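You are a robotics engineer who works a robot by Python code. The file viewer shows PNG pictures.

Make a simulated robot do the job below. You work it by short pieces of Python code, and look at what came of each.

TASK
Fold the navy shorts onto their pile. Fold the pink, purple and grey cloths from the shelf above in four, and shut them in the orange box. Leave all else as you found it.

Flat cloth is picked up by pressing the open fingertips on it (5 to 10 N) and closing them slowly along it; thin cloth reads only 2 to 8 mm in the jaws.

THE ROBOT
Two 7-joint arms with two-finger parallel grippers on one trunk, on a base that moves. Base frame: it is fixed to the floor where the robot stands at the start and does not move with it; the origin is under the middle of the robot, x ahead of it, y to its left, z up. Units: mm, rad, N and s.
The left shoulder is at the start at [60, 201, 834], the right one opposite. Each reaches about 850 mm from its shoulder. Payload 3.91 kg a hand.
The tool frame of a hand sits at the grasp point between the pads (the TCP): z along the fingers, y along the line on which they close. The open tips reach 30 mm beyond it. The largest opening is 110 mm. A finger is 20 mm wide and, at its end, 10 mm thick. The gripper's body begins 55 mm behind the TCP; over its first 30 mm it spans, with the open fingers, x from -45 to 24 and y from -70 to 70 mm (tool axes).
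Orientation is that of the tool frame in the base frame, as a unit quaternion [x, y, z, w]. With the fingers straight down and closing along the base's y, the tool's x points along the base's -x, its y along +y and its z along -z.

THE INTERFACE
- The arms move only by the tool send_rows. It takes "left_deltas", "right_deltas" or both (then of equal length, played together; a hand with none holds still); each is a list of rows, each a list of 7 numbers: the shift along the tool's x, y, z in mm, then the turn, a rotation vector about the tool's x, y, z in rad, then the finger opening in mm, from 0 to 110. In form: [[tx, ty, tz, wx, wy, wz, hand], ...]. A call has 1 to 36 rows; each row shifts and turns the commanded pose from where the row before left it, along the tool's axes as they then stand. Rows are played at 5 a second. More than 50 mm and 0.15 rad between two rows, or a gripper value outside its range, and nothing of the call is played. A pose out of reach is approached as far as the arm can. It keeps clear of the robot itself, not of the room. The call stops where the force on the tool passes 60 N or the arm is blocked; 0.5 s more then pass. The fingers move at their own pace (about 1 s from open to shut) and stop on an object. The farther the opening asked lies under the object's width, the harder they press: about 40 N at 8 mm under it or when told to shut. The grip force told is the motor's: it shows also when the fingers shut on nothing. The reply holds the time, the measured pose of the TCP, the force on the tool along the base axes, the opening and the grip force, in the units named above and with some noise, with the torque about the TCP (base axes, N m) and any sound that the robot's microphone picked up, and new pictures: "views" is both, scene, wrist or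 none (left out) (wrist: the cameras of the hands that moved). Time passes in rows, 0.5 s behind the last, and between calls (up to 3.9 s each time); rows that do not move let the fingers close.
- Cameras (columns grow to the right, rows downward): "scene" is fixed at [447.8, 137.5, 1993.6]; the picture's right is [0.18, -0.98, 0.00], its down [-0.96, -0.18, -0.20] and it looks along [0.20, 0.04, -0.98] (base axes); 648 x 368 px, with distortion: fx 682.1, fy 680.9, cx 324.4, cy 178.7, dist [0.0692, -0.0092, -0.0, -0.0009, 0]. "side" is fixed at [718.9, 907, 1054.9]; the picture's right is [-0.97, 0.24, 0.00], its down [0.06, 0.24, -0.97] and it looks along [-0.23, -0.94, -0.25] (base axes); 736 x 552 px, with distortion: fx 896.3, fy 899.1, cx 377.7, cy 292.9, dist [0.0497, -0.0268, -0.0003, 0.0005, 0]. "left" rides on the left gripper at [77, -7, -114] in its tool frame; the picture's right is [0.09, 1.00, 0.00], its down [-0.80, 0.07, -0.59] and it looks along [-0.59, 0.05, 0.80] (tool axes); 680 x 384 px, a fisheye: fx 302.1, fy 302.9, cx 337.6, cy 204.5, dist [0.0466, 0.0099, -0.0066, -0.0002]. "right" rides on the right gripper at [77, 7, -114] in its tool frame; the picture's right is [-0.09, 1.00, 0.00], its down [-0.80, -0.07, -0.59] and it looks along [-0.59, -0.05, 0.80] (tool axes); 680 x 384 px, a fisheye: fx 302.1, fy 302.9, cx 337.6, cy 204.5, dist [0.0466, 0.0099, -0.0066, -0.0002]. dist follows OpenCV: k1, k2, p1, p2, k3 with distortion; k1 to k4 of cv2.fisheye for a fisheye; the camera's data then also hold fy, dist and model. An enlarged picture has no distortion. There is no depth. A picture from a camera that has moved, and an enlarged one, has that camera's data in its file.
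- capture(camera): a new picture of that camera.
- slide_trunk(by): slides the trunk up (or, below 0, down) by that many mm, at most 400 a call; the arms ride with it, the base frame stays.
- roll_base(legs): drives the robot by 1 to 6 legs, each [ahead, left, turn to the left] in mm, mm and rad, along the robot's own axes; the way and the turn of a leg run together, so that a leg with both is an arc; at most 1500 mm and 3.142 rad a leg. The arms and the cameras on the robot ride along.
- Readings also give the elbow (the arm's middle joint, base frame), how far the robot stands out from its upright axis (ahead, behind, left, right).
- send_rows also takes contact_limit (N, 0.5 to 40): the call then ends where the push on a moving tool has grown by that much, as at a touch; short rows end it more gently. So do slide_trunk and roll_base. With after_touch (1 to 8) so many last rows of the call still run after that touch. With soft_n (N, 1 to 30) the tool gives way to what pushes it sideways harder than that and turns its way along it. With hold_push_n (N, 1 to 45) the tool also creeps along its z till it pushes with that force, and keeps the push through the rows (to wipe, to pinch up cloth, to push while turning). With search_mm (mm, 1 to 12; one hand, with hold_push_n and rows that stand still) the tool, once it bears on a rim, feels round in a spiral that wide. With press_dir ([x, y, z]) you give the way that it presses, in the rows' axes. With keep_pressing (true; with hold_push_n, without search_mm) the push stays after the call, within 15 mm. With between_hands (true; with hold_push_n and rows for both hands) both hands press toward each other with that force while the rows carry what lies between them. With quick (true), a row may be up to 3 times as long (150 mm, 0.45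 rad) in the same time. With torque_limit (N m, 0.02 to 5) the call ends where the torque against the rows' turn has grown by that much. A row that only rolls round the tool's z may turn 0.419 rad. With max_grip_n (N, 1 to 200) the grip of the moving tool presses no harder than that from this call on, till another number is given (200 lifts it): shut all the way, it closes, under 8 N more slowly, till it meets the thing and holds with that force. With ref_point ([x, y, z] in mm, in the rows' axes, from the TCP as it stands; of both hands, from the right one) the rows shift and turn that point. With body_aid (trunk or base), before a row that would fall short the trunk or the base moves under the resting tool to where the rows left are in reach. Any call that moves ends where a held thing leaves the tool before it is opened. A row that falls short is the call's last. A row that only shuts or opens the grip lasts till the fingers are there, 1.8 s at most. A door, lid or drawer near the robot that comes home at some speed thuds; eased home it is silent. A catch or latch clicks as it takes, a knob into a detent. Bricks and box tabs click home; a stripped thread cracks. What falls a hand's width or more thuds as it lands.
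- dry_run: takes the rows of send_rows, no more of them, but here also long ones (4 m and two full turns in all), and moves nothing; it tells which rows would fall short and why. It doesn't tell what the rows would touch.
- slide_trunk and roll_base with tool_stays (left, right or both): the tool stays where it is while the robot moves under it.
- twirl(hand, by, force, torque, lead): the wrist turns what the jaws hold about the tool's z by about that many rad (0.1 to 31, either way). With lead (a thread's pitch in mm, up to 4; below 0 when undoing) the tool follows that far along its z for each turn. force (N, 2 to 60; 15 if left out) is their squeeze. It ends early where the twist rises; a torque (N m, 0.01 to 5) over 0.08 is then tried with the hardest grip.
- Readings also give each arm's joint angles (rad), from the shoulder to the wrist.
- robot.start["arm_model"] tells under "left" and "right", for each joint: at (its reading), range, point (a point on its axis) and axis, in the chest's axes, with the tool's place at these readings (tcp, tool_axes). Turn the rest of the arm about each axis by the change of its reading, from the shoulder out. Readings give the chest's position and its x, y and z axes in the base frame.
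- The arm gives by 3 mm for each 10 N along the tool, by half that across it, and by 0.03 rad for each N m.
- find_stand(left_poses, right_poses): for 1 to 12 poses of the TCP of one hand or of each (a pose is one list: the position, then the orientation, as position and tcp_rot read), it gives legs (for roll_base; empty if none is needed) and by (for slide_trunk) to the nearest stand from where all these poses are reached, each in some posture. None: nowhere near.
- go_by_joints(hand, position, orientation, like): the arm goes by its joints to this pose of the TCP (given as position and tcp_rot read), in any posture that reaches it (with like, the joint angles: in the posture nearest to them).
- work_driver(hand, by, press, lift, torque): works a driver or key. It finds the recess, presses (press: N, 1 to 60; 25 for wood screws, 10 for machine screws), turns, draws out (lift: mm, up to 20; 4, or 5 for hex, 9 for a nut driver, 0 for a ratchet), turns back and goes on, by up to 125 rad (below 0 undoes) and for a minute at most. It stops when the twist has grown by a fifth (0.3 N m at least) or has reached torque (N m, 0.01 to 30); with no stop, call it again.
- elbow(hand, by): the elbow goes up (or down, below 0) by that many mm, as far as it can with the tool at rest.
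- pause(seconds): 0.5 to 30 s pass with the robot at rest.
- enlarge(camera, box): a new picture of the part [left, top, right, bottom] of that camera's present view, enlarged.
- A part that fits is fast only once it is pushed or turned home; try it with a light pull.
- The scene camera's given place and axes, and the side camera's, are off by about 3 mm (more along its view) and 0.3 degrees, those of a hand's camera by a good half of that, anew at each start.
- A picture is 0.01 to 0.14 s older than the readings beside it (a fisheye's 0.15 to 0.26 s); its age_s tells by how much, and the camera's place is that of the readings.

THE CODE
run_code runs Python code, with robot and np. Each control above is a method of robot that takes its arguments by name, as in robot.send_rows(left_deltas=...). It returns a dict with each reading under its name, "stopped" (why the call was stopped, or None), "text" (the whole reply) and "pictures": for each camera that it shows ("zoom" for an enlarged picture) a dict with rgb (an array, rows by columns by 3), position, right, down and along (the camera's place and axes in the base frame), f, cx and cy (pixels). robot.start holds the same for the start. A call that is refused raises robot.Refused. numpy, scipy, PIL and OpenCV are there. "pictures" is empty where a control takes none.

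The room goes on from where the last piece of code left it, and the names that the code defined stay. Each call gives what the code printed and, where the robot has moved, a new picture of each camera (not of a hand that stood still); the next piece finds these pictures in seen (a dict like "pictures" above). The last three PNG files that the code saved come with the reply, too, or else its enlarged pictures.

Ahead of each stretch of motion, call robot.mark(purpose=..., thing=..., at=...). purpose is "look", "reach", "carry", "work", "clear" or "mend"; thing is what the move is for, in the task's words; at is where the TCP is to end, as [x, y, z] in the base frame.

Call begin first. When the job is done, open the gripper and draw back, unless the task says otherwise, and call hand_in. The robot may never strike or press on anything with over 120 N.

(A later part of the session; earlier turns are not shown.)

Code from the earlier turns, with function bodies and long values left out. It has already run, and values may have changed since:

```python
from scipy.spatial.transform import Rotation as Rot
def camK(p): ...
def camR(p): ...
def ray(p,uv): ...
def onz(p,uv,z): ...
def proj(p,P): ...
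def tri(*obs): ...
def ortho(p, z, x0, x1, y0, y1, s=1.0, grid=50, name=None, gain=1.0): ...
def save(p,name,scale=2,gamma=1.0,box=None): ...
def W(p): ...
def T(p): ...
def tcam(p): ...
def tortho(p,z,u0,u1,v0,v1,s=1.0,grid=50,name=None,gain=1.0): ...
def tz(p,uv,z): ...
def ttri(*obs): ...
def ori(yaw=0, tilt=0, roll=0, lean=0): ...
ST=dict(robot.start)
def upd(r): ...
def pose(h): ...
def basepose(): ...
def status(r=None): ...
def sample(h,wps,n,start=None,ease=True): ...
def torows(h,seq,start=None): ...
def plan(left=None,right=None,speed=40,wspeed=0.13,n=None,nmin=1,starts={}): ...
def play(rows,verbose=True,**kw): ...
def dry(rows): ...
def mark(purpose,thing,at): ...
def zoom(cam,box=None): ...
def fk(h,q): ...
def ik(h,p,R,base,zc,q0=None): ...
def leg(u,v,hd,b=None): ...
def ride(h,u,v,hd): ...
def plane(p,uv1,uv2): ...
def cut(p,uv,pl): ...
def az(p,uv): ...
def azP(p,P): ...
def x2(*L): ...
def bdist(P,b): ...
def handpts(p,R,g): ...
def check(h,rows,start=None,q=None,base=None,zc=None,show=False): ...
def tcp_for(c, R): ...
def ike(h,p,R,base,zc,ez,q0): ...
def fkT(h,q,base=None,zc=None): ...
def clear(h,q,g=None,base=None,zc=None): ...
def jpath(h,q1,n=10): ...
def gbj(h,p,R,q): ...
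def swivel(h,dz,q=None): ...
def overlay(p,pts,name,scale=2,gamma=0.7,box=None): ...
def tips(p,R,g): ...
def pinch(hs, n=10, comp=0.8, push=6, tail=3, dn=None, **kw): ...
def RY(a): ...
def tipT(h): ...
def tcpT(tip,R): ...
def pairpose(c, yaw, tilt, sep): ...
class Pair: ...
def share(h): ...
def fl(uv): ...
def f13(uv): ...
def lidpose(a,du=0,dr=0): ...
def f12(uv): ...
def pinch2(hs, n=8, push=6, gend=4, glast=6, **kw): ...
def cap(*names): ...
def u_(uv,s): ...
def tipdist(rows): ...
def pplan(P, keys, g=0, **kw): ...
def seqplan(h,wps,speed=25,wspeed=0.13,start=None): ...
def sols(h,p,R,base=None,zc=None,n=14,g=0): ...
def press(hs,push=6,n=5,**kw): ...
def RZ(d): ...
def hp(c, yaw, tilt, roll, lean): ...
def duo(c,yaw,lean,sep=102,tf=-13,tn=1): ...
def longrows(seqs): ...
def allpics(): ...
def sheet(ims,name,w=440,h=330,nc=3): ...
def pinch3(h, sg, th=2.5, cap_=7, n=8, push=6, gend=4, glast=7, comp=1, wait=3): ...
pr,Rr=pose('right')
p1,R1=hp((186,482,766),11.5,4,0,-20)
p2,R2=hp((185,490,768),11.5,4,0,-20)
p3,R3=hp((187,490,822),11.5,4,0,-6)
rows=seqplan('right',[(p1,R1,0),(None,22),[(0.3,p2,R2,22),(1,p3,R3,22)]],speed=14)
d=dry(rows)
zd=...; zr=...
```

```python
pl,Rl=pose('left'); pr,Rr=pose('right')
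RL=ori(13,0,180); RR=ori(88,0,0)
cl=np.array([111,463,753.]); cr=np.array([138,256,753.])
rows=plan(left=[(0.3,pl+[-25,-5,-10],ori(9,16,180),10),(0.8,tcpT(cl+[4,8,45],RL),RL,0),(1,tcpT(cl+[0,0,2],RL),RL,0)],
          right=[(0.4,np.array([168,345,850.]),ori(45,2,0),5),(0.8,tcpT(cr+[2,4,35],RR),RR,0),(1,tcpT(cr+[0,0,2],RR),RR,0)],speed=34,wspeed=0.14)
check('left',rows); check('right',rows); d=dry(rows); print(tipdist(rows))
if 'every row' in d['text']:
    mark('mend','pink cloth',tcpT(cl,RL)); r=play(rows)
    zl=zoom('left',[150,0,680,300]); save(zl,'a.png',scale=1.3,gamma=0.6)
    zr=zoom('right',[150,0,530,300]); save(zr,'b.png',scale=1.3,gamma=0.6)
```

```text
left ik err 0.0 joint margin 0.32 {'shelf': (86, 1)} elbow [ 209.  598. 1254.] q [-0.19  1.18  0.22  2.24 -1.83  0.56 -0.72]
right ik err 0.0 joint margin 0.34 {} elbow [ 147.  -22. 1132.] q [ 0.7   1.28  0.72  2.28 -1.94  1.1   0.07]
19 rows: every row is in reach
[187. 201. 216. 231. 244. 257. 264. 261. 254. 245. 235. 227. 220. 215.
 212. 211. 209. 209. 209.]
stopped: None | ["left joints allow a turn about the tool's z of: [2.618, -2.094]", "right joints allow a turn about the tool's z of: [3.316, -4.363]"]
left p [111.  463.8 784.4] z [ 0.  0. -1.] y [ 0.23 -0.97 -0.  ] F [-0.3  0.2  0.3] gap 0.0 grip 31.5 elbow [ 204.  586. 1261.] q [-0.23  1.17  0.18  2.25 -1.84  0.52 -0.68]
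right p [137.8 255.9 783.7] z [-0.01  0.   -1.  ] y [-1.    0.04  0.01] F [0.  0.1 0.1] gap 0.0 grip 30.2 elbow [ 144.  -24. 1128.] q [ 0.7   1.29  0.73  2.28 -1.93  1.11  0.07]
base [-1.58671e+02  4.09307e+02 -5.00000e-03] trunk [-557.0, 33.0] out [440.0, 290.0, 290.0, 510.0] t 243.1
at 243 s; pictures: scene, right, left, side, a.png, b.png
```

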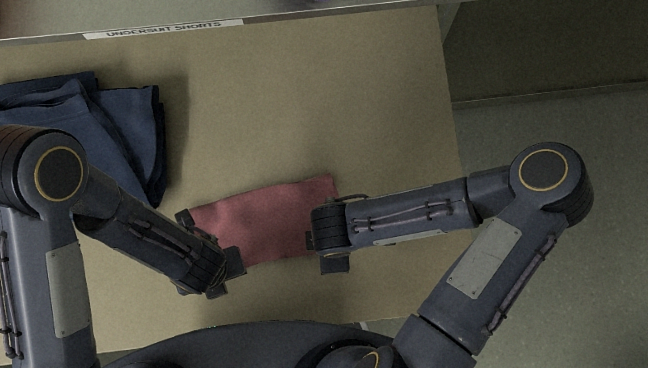

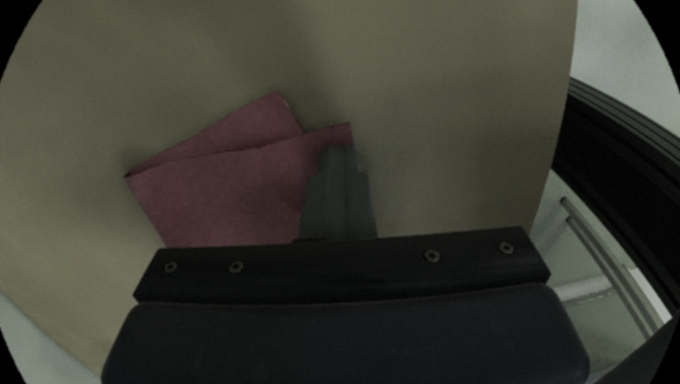

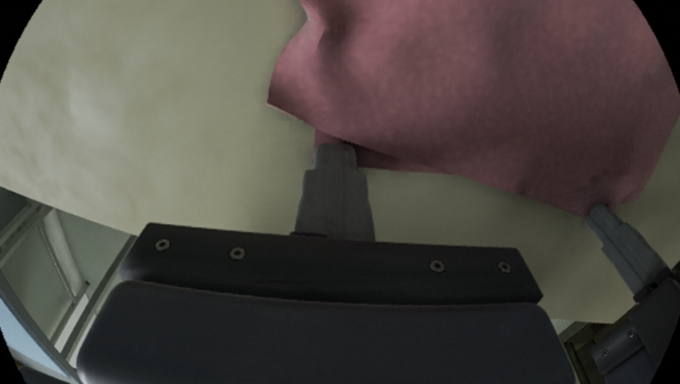

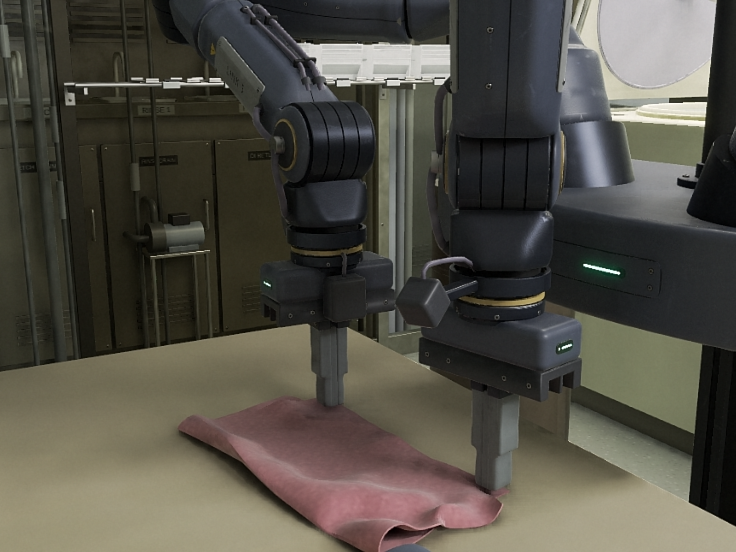

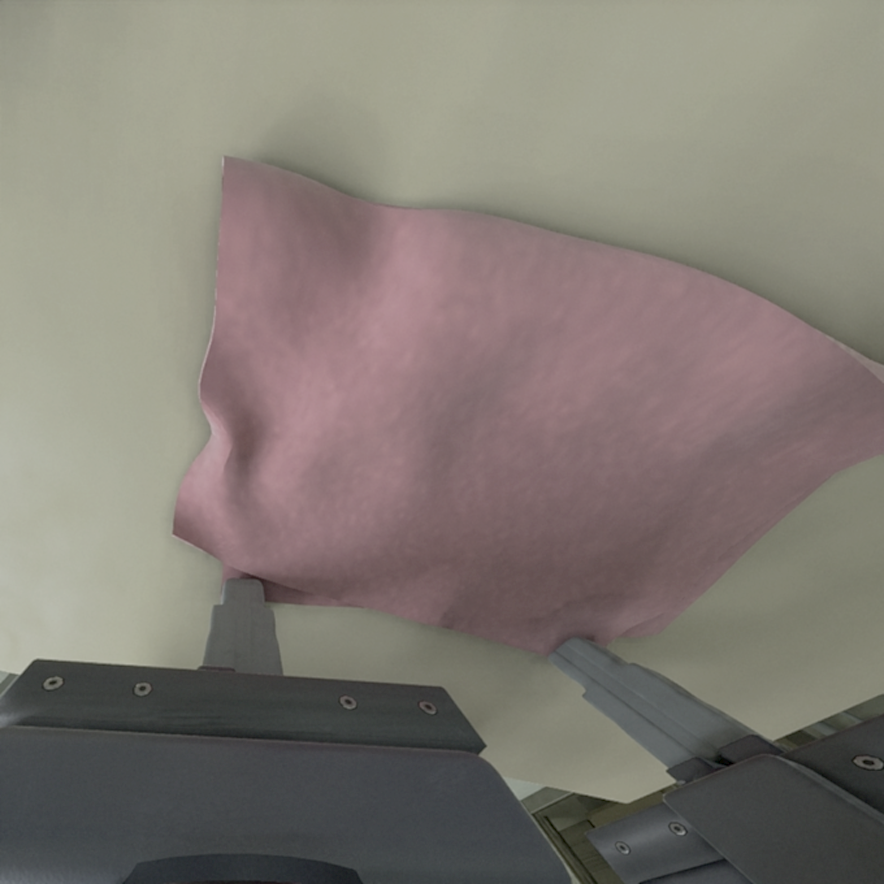

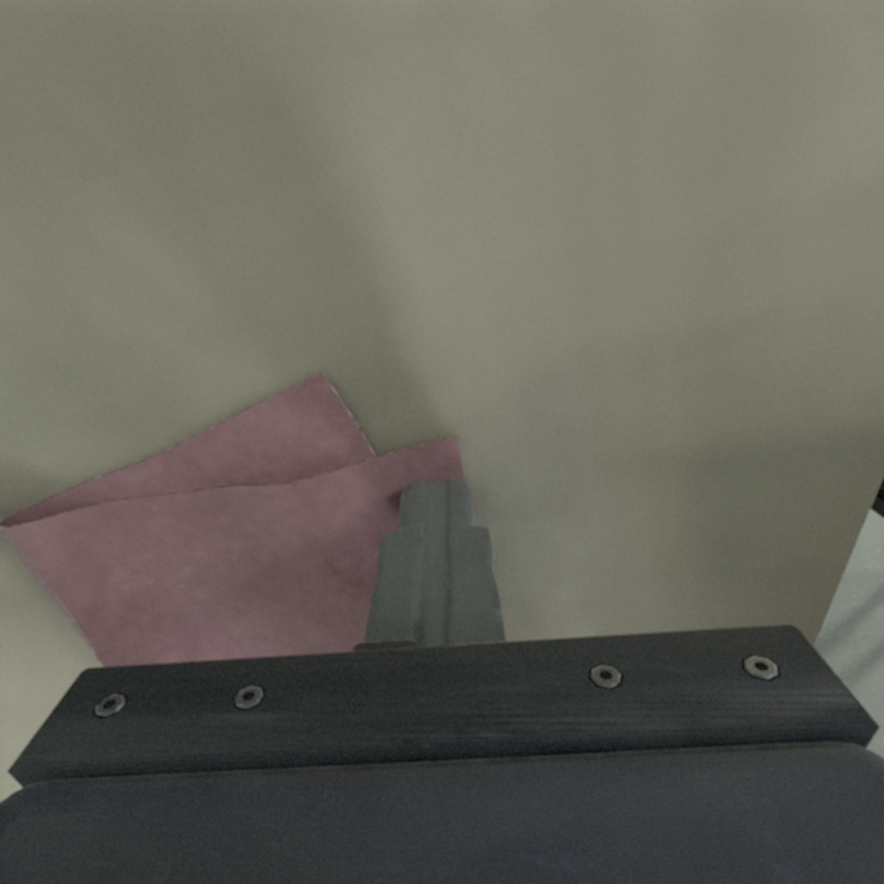

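```python
r=play({h:[[0,0,0,0,0,0,0]]*4 for h in('left','right')},hold_push_n=4.5)
pl,Rl=pose('left'); pr,Rr=pose('right')
rows=plan(left=[(1,pl,RZ(-7)*Rl,0)],right=[(1,pr+[1,-38,0],RZ(7)*Rr,0)],speed=6)
mark('mend','pink cloth',pr+[1,-38,0])
r=play(rows,hold_push_n=4.5)
zs=zoom('scene',[170,140,400,290]); tortho(zs,753,60,340,150,540,s=2.6,name='a.png',gain=1.4)
zd=zoom('side',[130,330,560,552]); save(zd,'b.png',scale=1.5)
```

```text
stopped: None | ["left joints allow a turn about the tool's z of: [2.618, -2.094]", "right joints allow a turn about the tool's z of: [3.316, -4.363]"]
left p [111.5 463.4 781.7] z [ 0.  0. -1.] y [ 0.23 -0.97 -0.  ] F [ 0.  -0.3  4.1] gap 0.0 grip 30.8 elbow [ 206.  586. 1258.] q [-0.22  1.18  0.18  2.24 -1.86  0.52 -0.68]
right p [138.  256.4 781.8] z [-0.  0. -1.] y [-1.    0.04  0.  ] F [-0.6 -0.3  6.3] gap 0.0 grip 30.1 elbow [ 146.  -23. 1127.] q [ 0.7   1.3   0.72  2.27 -1.94  1.1   0.07]
base [-1.58700e+02  4.09212e+02 -5.00000e-03] trunk [-557.0, 33.0] out [440.0, 290.0, 290.0, 510.0] t 244.1
stopped: None | ["left joints allow a turn about the tool's z of: [2.618, -2.094]", "right joints allow a turn about the tool's z of: [3.665, -4.189]"]
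left p [111.5 463.3 781.7] z [ 0.  0. -1.] y [ 0.11 -0.99 -0.  ] F [0.1 0.7 4.7] gap 0.0 grip 30.9 elbow [ 203.  580. 1261.] q [-0.25  1.18  0.16  2.24 -1.86  0.5  -0.78]
right p [138.9 219.1 781.6] z [ 0.    0.01 -1.  ] y [-1.   -0.08 -0.  ] F [0.2 1.4 5. ] gap 0.0 grip 29.6 elbow [ 119.  -46. 1152.] q [ 0.79  1.2   0.68  2.29 -1.94  1.01 -0.15]
base [-1.58671e+02  4.09307e+02 -5.00000e-03] trunk [-557.0, 33.0] out [440.0, 290.0, 290.0, 530.0] t 246.2
at 246 s; pictures: scene, right, left, side, a.png, b.png
```

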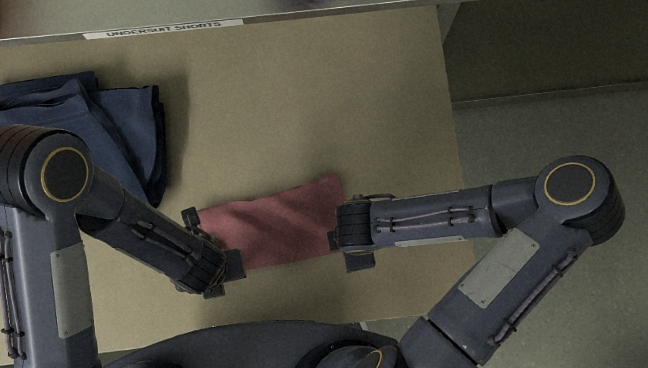

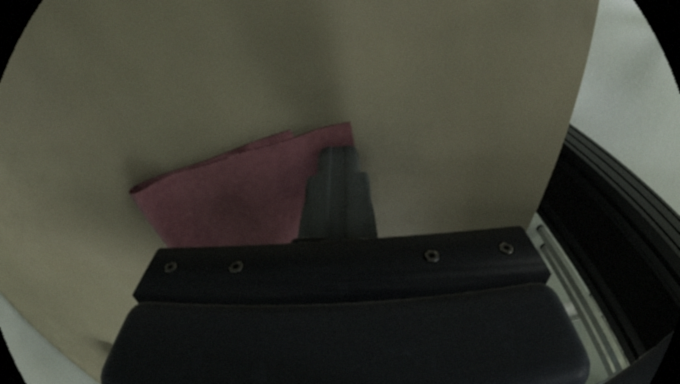

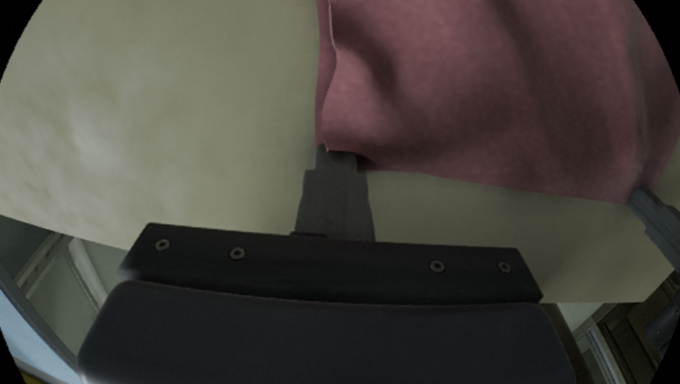

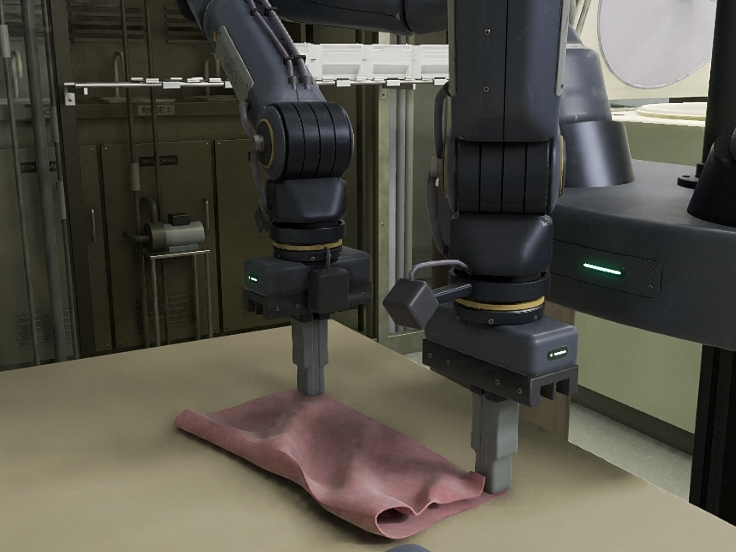

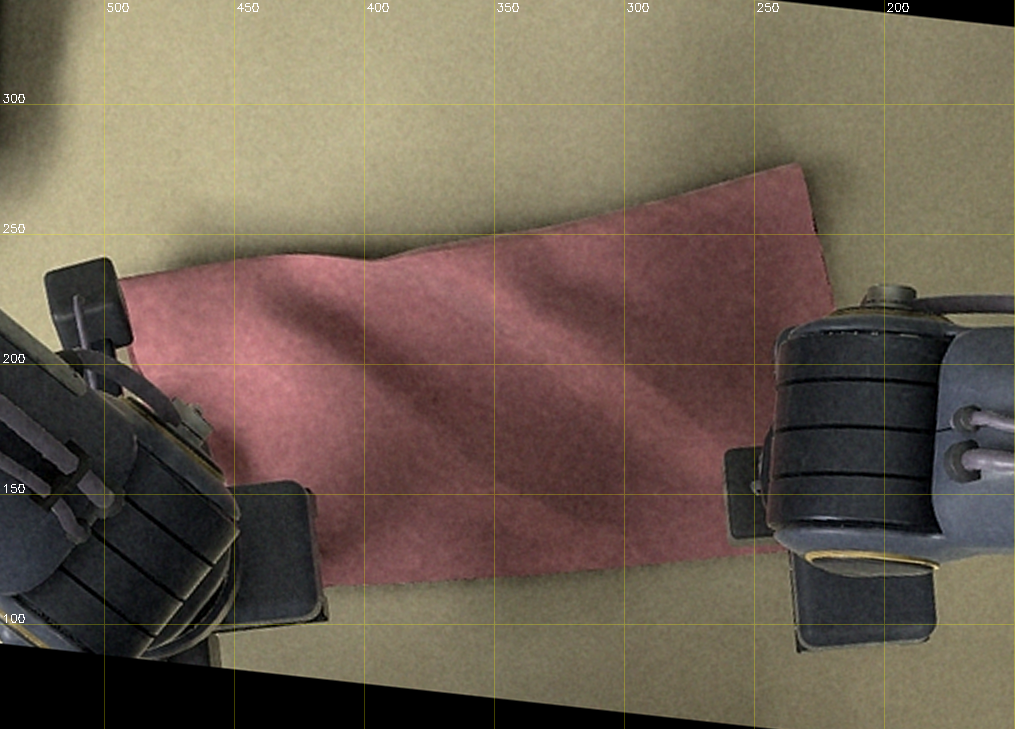

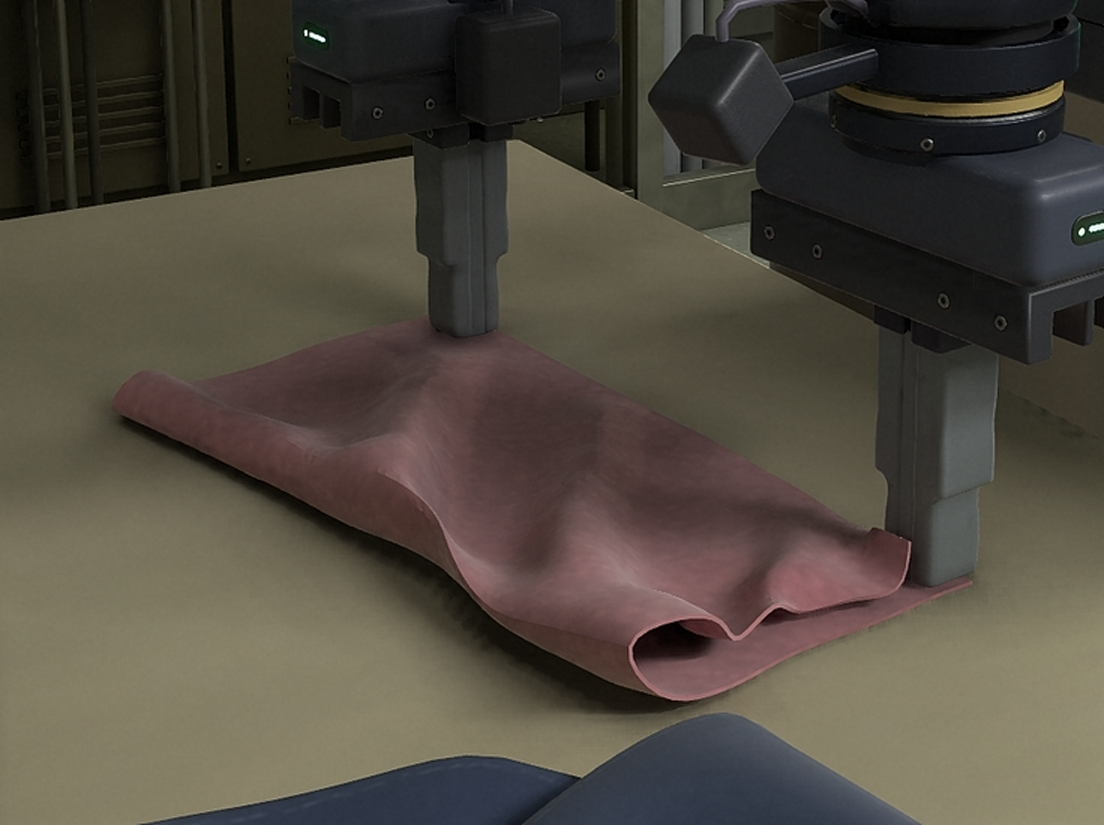

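```python
pl,Rl=pose('left'); pr,Rr=pose('right')
rows=plan(left=[(0.3,pl+[-4,0,10],Rl,0),(1,pl+[5,-5,60],ori(7,5,180),15)],right=[(0.3,pr+[0,-1,12],Rr,0),(1,pr+[10,-15,60],RZ(12)*Rr,15)],speed=16)
d=dry(rows); mark('clear','pink cloth',pl+[5,-5,60]); r=play(rows)
zd=zoom('side',[130,330,560,552]); save(zd,'b.png',scale=1.5)
zl=zoom('left',[230,0,680,300]); tortho(zl,753,60,340,150,540,s=2.6,name='a.png',gain=1.8)
zr=zoom('right',[130,0,450,300]); tortho(zr,753,60,340,150,400,s=3,name='c.png',gain=2.0)
```

```text
7 rows: every row is in reach
stopped: None | ["left joints allow a turn about the tool's z of: [2.618, -2.269]", "right joints allow a turn about the tool's z of: [3.491, -2.443]"]
left p [116.6 458.  841. ] z [ 0.08  0.01 -1.  ] y [ 0.11 -0.99 -0.  ] F [-0.1  0.   0. ] gap 13.9 grip 0.0 elbow [ 167.  586. 1322.] q [-0.33  0.98  0.22  2.33 -1.66  0.54 -0.87]
right p [149.5 203.7 840.7] z [-0.    0.01 -1.  ] y [-0.96 -0.29  0.  ] F [-0.1 -0.2  0.1] gap 13.9 grip 0.1 elbow [  90.  -49. 1222.] q [ 0.81  0.98  0.8   2.33 -1.67  0.97 -0.52]
base [-1.58671e+02  4.09307e+02 -5.00000e-03] trunk [-557.0, 33.0] out [400.0, 290.0, 290.0, 530.0] t 248.0
at 248 s; pictures: scene, right, left, side, b.png, a.png, c.png
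```

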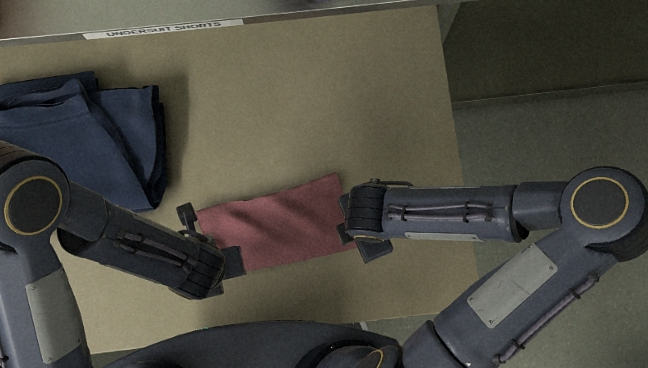

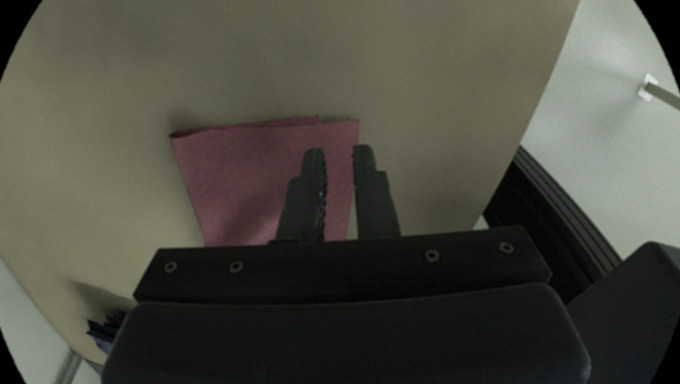

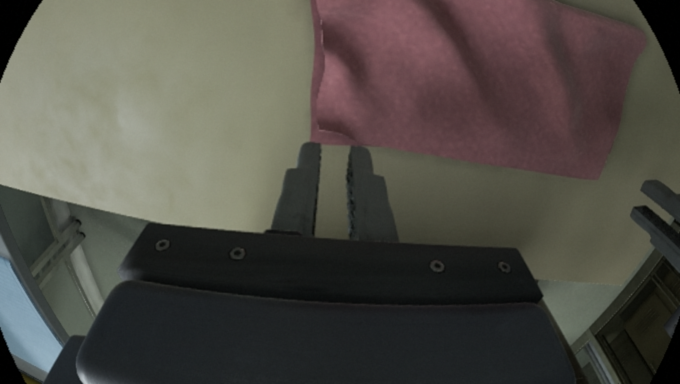

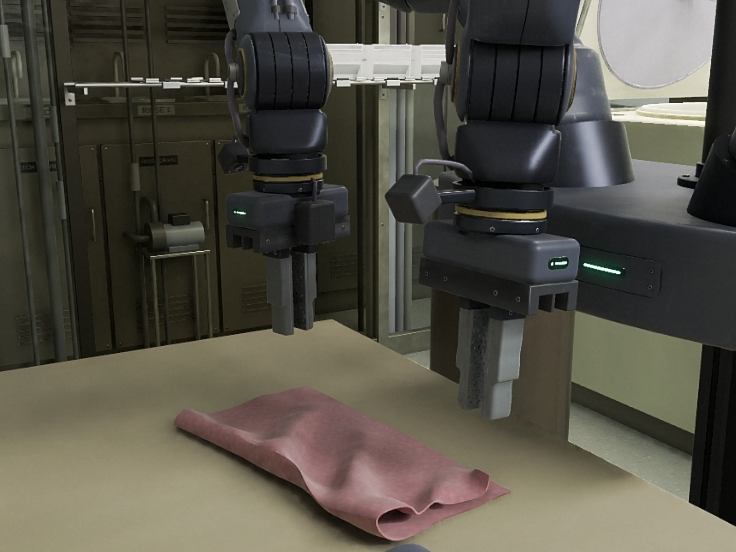

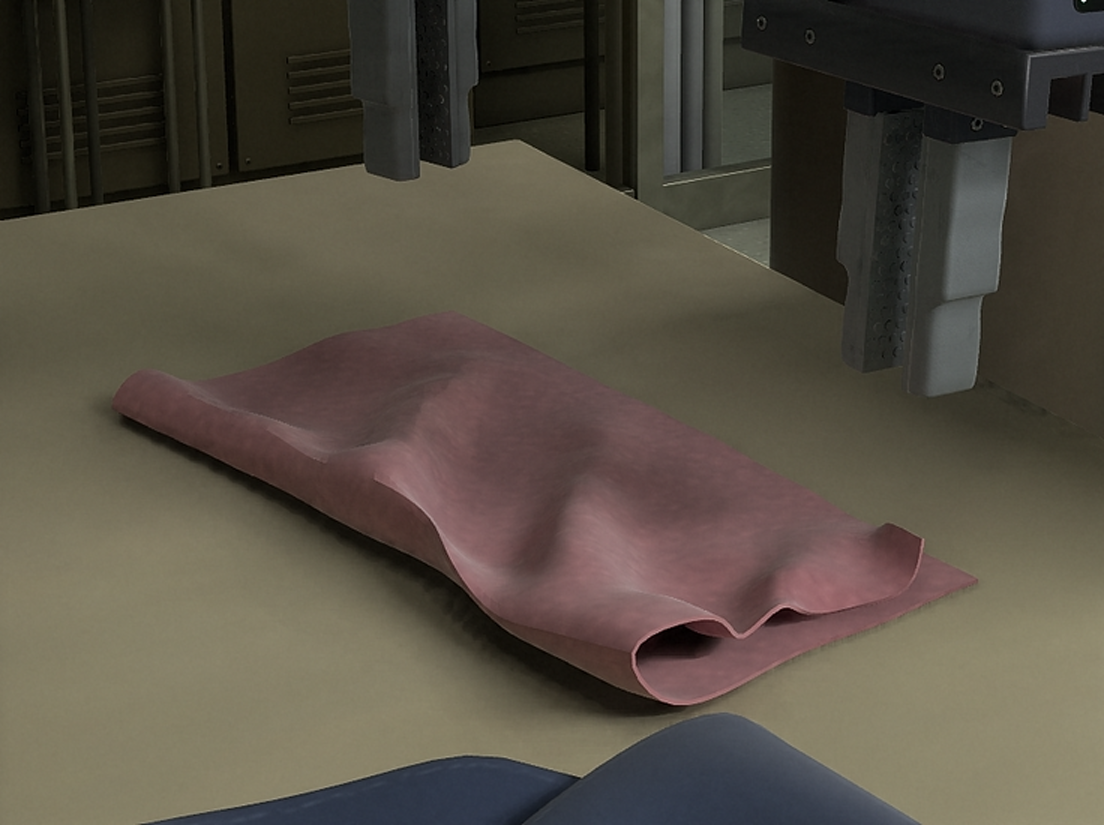

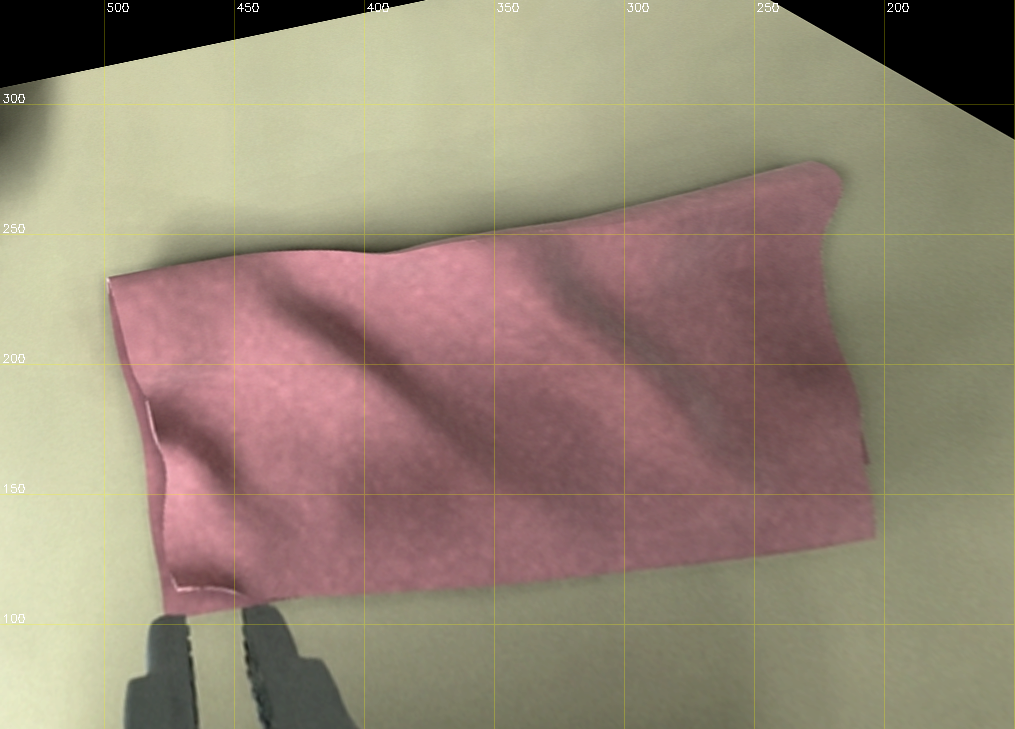

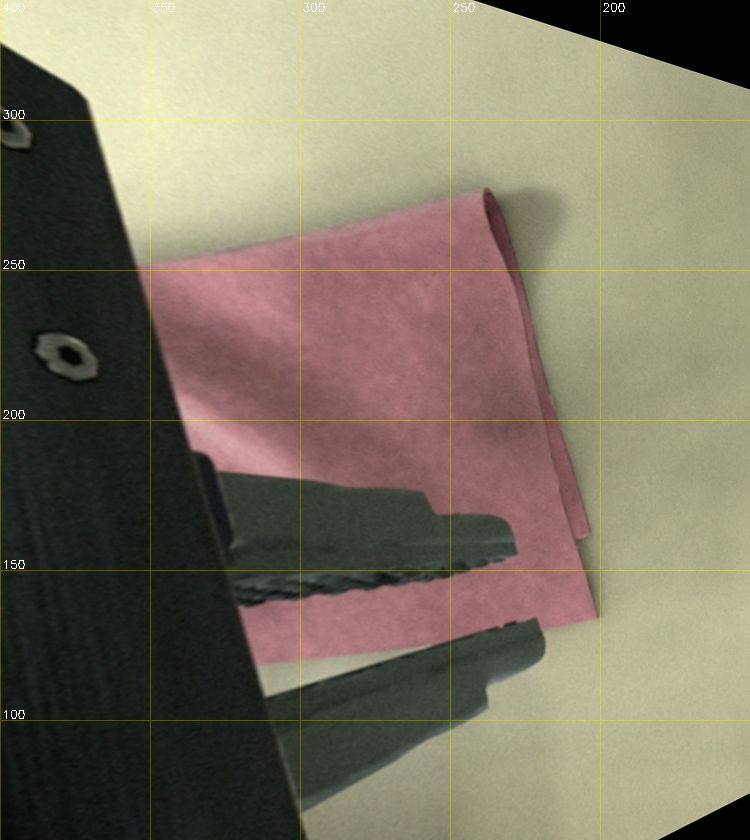

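```python
pl,Rl=pose('left'); pr,Rr=pose('right')
RS=ori(-79.5,35,0); RS2=ori(-90,35,0)
U=205
seqL=[(tcp_for((186,369,800),RS),RS,84),(tcp_for((186,369,752),RS),RS,84),(tcp_for((U,240,752),RS2),RS2,84),(tcp_for((U,112,752),RS2),RS2,84)]
seqR=[(*hp((U,30,850),0,0,120,25),60),(*hp((U,-60,800),0,0,180,55),60),(*hp((U,-55,768),0,0,180,63),60),(*hp((U,-14,750),0,0,180,63),60)]
seqR2=[(*hp((U,10,815),0,0,180,40),0),(*hp((U,92,862),0,0,180,0),0),(*hp((U,170,830),0,0,180,-30),0),(*hp((U,200,775),0,0,180,-42),0)]
seqL2=[seqL[-1],seqL[-1],(tcp_for((U,400,850),RS2),RS2,84),(tcp_for((U,450,880),RS2),RS2,84)]
rows=longrows({'left':seqL+seqL2,'right':seqR+seqR2}); dry(rows)
check('left',rows,show=True); check('right',rows,show=True)
```

```text
8 rows: right hand would fall short: row 1, 2, 3, 4, 5, 6 (row 1: joint 7 at its end (1 is at the shoulder); short by 62.0 mm and 0.75 rad; another posture of the arm reaches the last pose; with body_aid the robot looks for a place from which the rows are in reach)
0 [184. 378. 830.] [ 188.  595. 1292.] [163. 493. 998.] [-0.25  1.07  0.01  2.15 -0.71 -0.33 -0.44] 0
1 [184. 378. 782.] [ 209.  575. 1248.] [163. 493. 950.] [-0.25  1.23 -0.05  2.08 -0.7  -0.42 -0.49] 0
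2 [205. 249. 782.] [ 214.  531. 1215.] [205. 367. 950.] [-0.33  1.37  0.21  1.73 -0.72 -0.06 -0.48] 0
3 [205. 121. 782.] [ 189.  447. 1182.] [205. 239. 950.] [-0.55  1.54  0.3   1.35 -0.64  0.13 -0.4 ] 0
4 [205. 121. 782.] [ 189.  447. 1182.] [205. 239. 950.] [-0.55  1.54  0.3   1.35 -0.64  0.13 -0.4 ] 0
5 [205. 121. 782.] [ 189.  447. 1182.] [205. 239. 950.] [-0.55  1.54  0.3   1.35 -0.64  0.13 -0.4 ] 0
6 [205. 409. 880.] [ 169.  735. 1277.] [ 205.  527. 1048.] [ 0.23  0.95  0.48  2.11 -0.78  0.17 -0.74] 0
7 [205. 459. 910.] [ 125.  798. 1283.] [ 205.  577. 1078.] [ 0.49  0.85  0.66  2.16 -0.71  0.33 -0.9 ] 0
left ik err 0.0 joint margin 0.49 {'table': (56, 1)} elbow [ 125.  798. 1283.] q [ 0.49  0.85  0.66  2.16 -0.71  0.33 -0.9 ]
0 [205.  17. 877.] [  77.   21. 1333.] [ 205.  -69. 1063.] [ 0.5   0.65 -0.31  1.76 -2.81 -0.85 -2.04] 0
1 [205. -85. 817.] [  98.  -63. 1158.] [ 205. -252.  935.] [ 0.87  1.16 -0.33  0.94 -2.58 -1.66 -1.22] 0
2 [205. -82. 782.] [  91.  -70. 1091.] [ 205. -264.  875.] [ 0.95  1.35 -0.29  0.7  -2.54 -1.81 -1.19] 0
3 [205. -41. 764.] [ 103.  -62. 1104.] [ 205. -223.  857.] [ 0.9   1.32 -0.28  0.89 -2.54 -1.67 -1.24] 0
4 [205.  -9. 838.] [ 111.  -11. 1262.] [ 205. -141.  995.] [ 0.62  0.88 -0.39  1.49 -2.59 -1.17 -1.24] 0
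5 [205.  92. 892.] [ 109.  189. 1378.] [ 205.   92. 1097.] [-0.34  0.72 -0.88  2.09 -2.66 -0.45 -0.79] 0
6 [205. 185. 856.] [  77.  450. 1267.] [ 205.  287. 1034.] [-1.01  1.39 -1.04  2.09 -2.55 -0.43 -0.19] 0
7 [205. 220. 797.] [  32.  515. 1156.] [205. 357. 950.] [-1.16  1.77 -0.98  1.9  -2.53 -0.59  0.12] 0
right ik err 0.0 joint margin 0.05 {'table': (-10, 3)} elbow [  32.  515. 1156.] q [-1.16  1.77 -0.98  1.9  -2.53 -0.59  0.12]
at 248 s; pictures: scene, side
```

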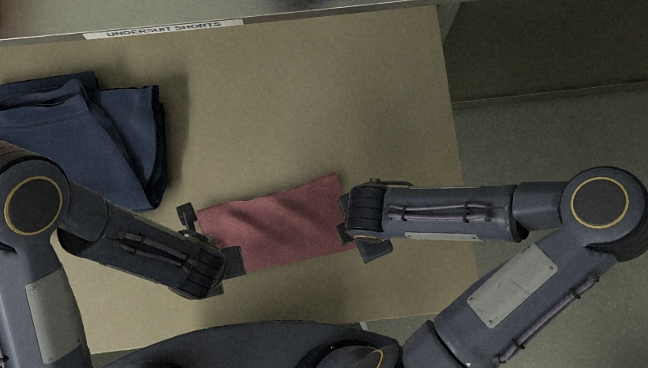

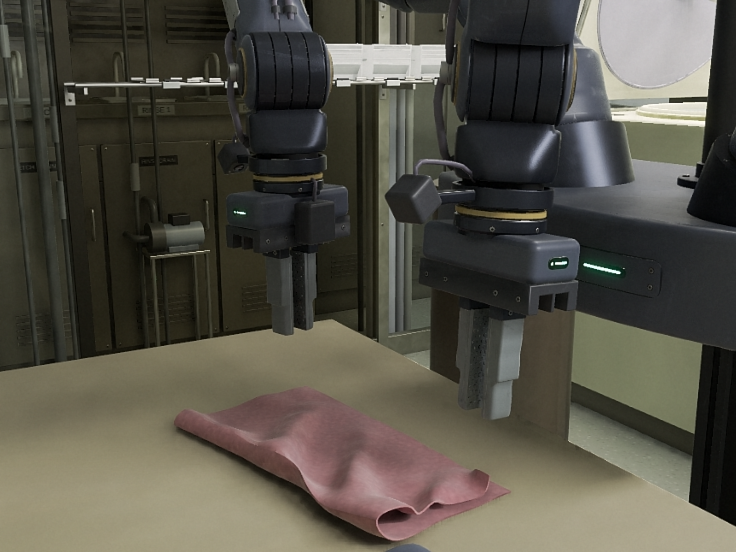

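```python
seqR[0]=(*hp((U,30,850),0,0,-150,25),60)
rows=longrows({'left':seqL+seqL2,'right':seqR+seqR2}); dry(rows)
check('right',rows,show=True)
```

```text
8 rows: right hand would fall short: row 2, 3, 4, 5, 6 (row 2: joint 7 at its end (1 is at the shoulder); short by 52.0 mm and 0.332 rad; another posture of the arm reaches the last pose; with body_aid the robot looks for a place from which the rows are in reach)
0 [205.  17. 877.] [  77.   21. 1333.] [ 205.  -69. 1063.] [ 0.5   0.65 -0.31  1.76 -2.81 -0.85 -0.47] 0
1 [205. -85. 817.] [  71.  -81. 1158.] [ 205. -252.  935.] [ 0.97  1.14 -0.09  0.94 -2.77 -1.61 -1.13] 0
2 [205. -82. 782.] [  70.  -84. 1090.] [ 205. -264.  875.] [ 1.02  1.34 -0.06  0.7  -2.74 -1.78 -1.11] 0
3 [205. -41. 764.] [  77.  -80. 1103.] [ 205. -223.  857.] [ 0.99  1.31 -0.05  0.89 -2.73 -1.62 -1.15] 0
4 [205.  -9. 838.] [  77.  -40. 1261.] [ 205. -141.  995.] [ 0.79  0.85 -0.13  1.49 -2.8  -1.11 -1.09] 0
5 [205.  92. 892.] [ 103.  171. 1381.] [ 205.   92. 1097.] [-0.28  0.68 -0.79  2.09 -2.81 -0.43 -0.66] 0
6 [205. 185. 856.] [  83.  438. 1278.] [ 205.  287. 1034.] [-0.98  1.35 -1.    2.09 -2.68 -0.4  -0.07] 0
7 [205. 220. 797.] [  43.  508. 1169.] [205. 357. 950.] [-1.13  1.72 -0.95  1.9  -2.65 -0.56  0.21] 0
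right ik err 0.0 joint margin 0.05 {'table': (-10, 3)} elbow [  43.  508. 1169.] q [-1.13  1.72 -0.95  1.9  -2.65 -0.56  0.21]
at 248 s; pictures: scene, side
```

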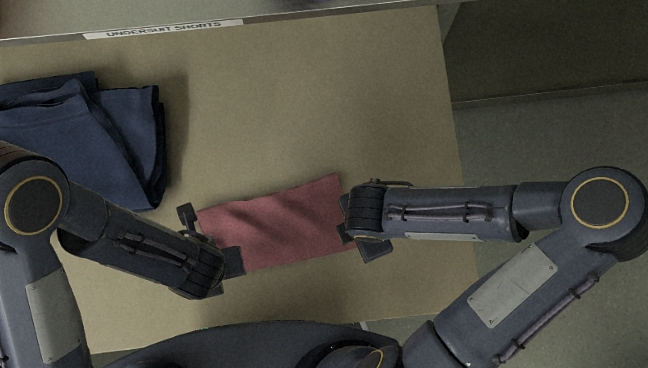

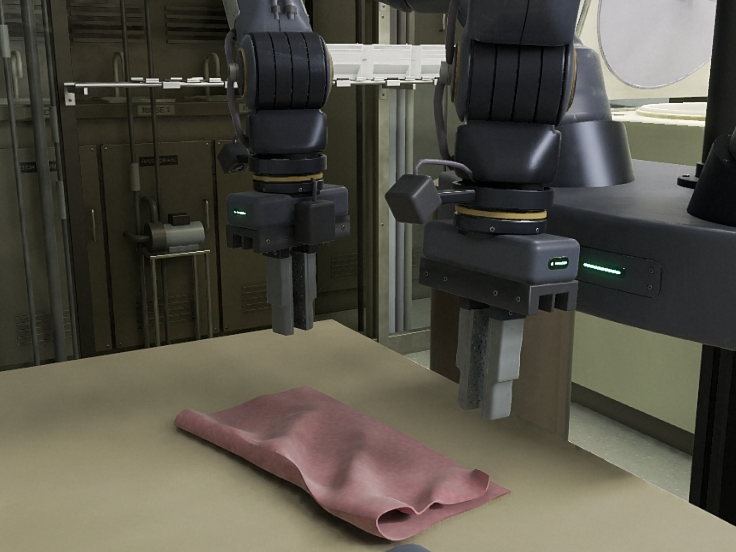

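```python
seqR=[(*hp((U,60,850),0,0,-50,25),60),(*hp((U,-60,800),0,0,0,55),60),(*hp((U,-55,768),0,0,0,63),60),(*hp((U,-14,750),0,0,0,63),60)]
seqR2=[(*hp((U,10,815),0,0,0,40),0),(*hp((U,92,862),0,0,0,0),0),(*hp((U,170,830),0,0,0,-30),0),(*hp((U,200,775),0,0,0,-42),0)]
rows=longrows({'left':seqL+seqL2,'right':seqR+seqR2}); dry(rows)
check('right',rows,show=True)
for base in [(20,590,0),(-30,590,0)]:
  for nm,tip,R in [('end r0 t18',(515,800,1205),ori(0,18,0)),('end r180 t30',(535,800,1205),ori(0,30,180)),('mid r0 t18',(515,670,1310),ori(0,18,0))]:
    print(base,nm)
    for m,q,pts in [s for s in sols('right',tcp_for(tip,R),R,base=base,zc=1140,n=12) if s[1][5]>0][:3]: print('  ',m,q.round(2),'elb',pts[3].round(0),clear('right',q,0,base,1140))
```

```text
8 rows: every row is in reach
0 [205.  47. 877.] [ -69. -121. 1189.] [ 205.  -39. 1063.] [ 1.45  1.    1.15  1.83 -0.96  1.07 -0.8 ] 0
1 [205. -85. 817.] [ -47. -123. 1065.] [ 205. -252.  935.] [ 1.4   1.37  1.08  0.94 -0.61  1.67 -0.62] 0
2 [205. -82. 782.] [ -23. -108. 1019.] [ 205. -264.  875.] [ 1.34  1.51  1.07  0.7  -0.58  1.81 -0.72] 0
3 [205. -41. 764.] [ -40. -110. 1013.] [ 205. -223.  857.] [ 1.39  1.53  1.06  0.89 -0.59  1.67 -0.66] 0
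4 [205.  -9. 838.] [ -78. -130. 1126.] [ 205. -141.  995.] [ 1.49  1.18  1.1   1.49 -0.75  1.27 -0.32] 0
5 [205.  92. 892.] [  -5.  -93. 1235.] [ 205.   92. 1097.] [ 1.19  0.87  1.1   2.09 -1.39  1.11  0.72] 0
6 [205. 185. 856.] [ 169.   16. 1184.] [ 205.  288. 1034.] [ 0.52  1.17  0.8   2.09 -1.68  1.59  1.46] 0
7 [205. 220. 797.] [ 218.   96. 1119.] [205. 357. 950.] [ 0.31  1.44  0.63  1.9  -1.74  1.73  1.61] 0
right ik err 0.0 joint margin 0.2 {'table': (-10, 3)} elbow [ 218.   96. 1119.] q [ 0.31  1.44  0.63  1.9  -1.74  1.73  1.61]
(20, 590, 0) end r0 t18
   0.44 [-0.97  1.11 -0.22  0.53 -0.27  1.57  0.82] elb [ 249.  572. 1367.] {'shelf': 15, 'box': 0, 'lid': 35}
   0.4 [-0.88  1.11  0.15  0.53 -0.59  1.6   0.91] elb [ 272.  555. 1362.] {'shelf': 15, 'box': 0, 'lid': 35}
   0.38 [-0.84  1.12  0.31  0.53 -0.73  1.63  0.94] elb [ 282.  549. 1358.] {'shelf': 15, 'box': 0, 'lid': 35}
(20, 590, 0) end r180 t30
   0.71 [-1.09  1.04 -0.41  0.76 -0.28  1.29 -2.28] elb [ 214.  572. 1389.] {'shelf': 15, 'box': 0, 'lid': 35}
   0.66 [-0.95  1.02 -0.02  0.76 -0.61  1.35 -2.16] elb [ 245.  547. 1388.] {'shelf': 15, 'box': 0, 'lid': 35}
   0.65 [-0.94  1.02  0.01  0.76 -0.64  1.36 -2.15] elb [ 248.  545. 1387.] {'shelf': 15, 'box': 0, 'lid': 35}
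(20, 590, 0) mid r0 t18
   0.35 [-1.    0.81 -0.53  0.68 -0.09  1.66  0.57] elb [ 211.  503. 1429.] {'box': 30}
   0.35 [-1.09  0.87 -0.83  0.68  0.15  1.66  0.48] elb [ 198.  528. 1424.] {'box': 30}
   0.34 [-0.95  0.8  -0.36  0.68 -0.21  1.67  0.61] elb [ 219.  491. 1430.] {'box': 30}
(-30, 590, 0) end r0 t18
(-30, 590, 0) end r180 t30
   0.41 [-0.87  1.18  0.03  0.44 -0.65  1.45 -2.29] elb [ 229.  568. 1345.] {'shelf': 15, 'box': 0, 'lid': 35}
   0.41 [-0.83  1.18  0.21  0.44 -0.82  1.47 -2.27] elb [ 239.  561. 1341.] {'shelf': 15, 'box': 0, 'lid': 35}
   0.39 [-0.7   1.26  0.94  0.44 -1.5   1.62 -2.2 ] elb [ 274.  548. 1309.] {'shelf': 15, 'box': 0, 'lid': 35}
(-30, 590, 0) mid r0 t18
   0.17 [-0.77  1.   -0.11  0.26 -0.38  1.84  0.55] elb [ 233.  513. 1379.] {'box': 30}
   0.16 [-0.74  1.    0.11  0.26 -0.58  1.85  0.57] elb [ 239.  507. 1377.] {'box': 30}
   0.14 [-0.72  1.01  0.3   0.26 -0.76  1.87  0.59] elb [ 244.  503. 1374.] {'box': 30}
at 248 s; pictures: scene, side
```

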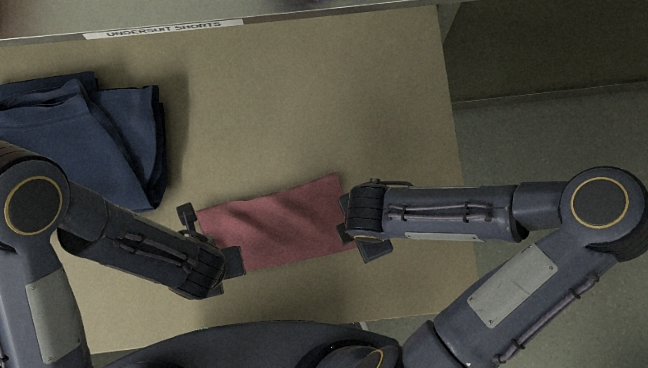

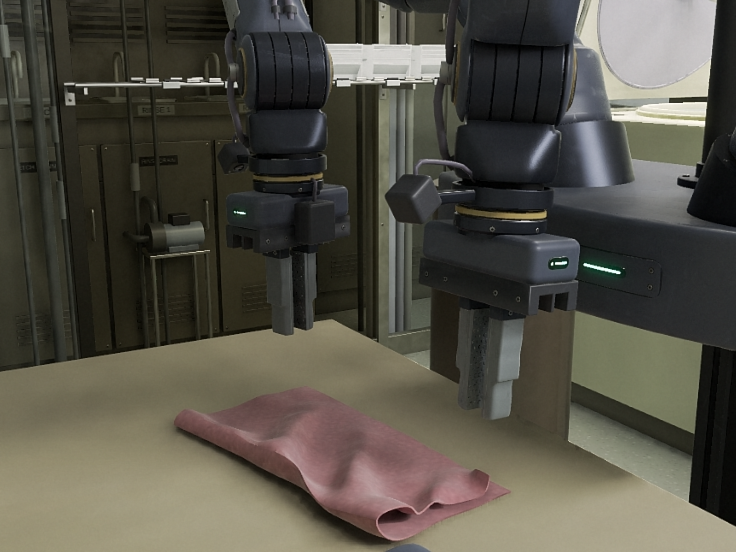

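```python
pl,Rl=pose('left'); pr,Rr=pose('right')
cs=np.array([186,369,752.])
rows=plan(left=[(0.7,tcp_for(cs+[-6,10,50],RS),RS,84),(1,tcp_for(cs+[0,0,4],RS),RS,84)],
          right=[(0.5,*hp((U-8,55,845),0,0,-48,25),45),(1,*hp((U,-88,790),0,0,0,60),60)],speed=36,wspeed=0.14)
check('left',rows); check('right',rows); d=dry(rows)
if 'every row' in d['text']:
    mark('reach','pink cloth',tcp_for(cs,RS)); r=play(rows,verbose=False)
    r=press(['left'],push=5,n=6); share('left')
    zd=zoom('side',[130,330,560,552]); save(zd,'b.png',scale=1.5)
```

```text
left ik err 0.0 joint margin 0.35 {'table': (60, 19)} elbow [ 200.  550. 1259.] q [-0.34  1.22 -0.13  2.09 -0.79 -0.47 -0.34]
right ik err 0.0 joint margin 0.16 {'table': (35, 19)} elbow [  -7. -111. 1049.] q [ 1.28  1.43  0.91  0.61 -0.45  1.85 -0.79]
20 rows: every row is in reach
stopped: None | ["left joints allow a turn about the tool's z of: [3.665, -6.283]"]
left p [185.  377.9 782.6] z [ 0.11 -0.57 -0.82] y [0.98 0.18 0.  ] F [-0.3  0.4  4.6] gap 84.0 grip 0.1 elbow [ 196.  532. 1259.] q [-0.39  1.24 -0.2   2.09 -0.83 -0.53 -0.27]
right p [ 204.7 -113.9  806.6] z [-0.    0.86 -0.51] y [-0.    0.51  0.86] F [ 0.4 -0.1  0.3] gap 60.9 grip 0.1 elbow [  -7. -113. 1060.] q [ 1.28  1.4   0.85  0.64 -0.4   1.82 -0.8 ]
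base [-1.58671e+02  4.09307e+02 -5.00000e-03] trunk [-557.0, 33.0] out [430.0, 290.0, 290.0, 760.0] t 254.0
left load offset along y -12.6 tips z [np.float64(752.2), np.float64(752.4)]
at 254 s; pictures: scene, right, left, side, b.png
```

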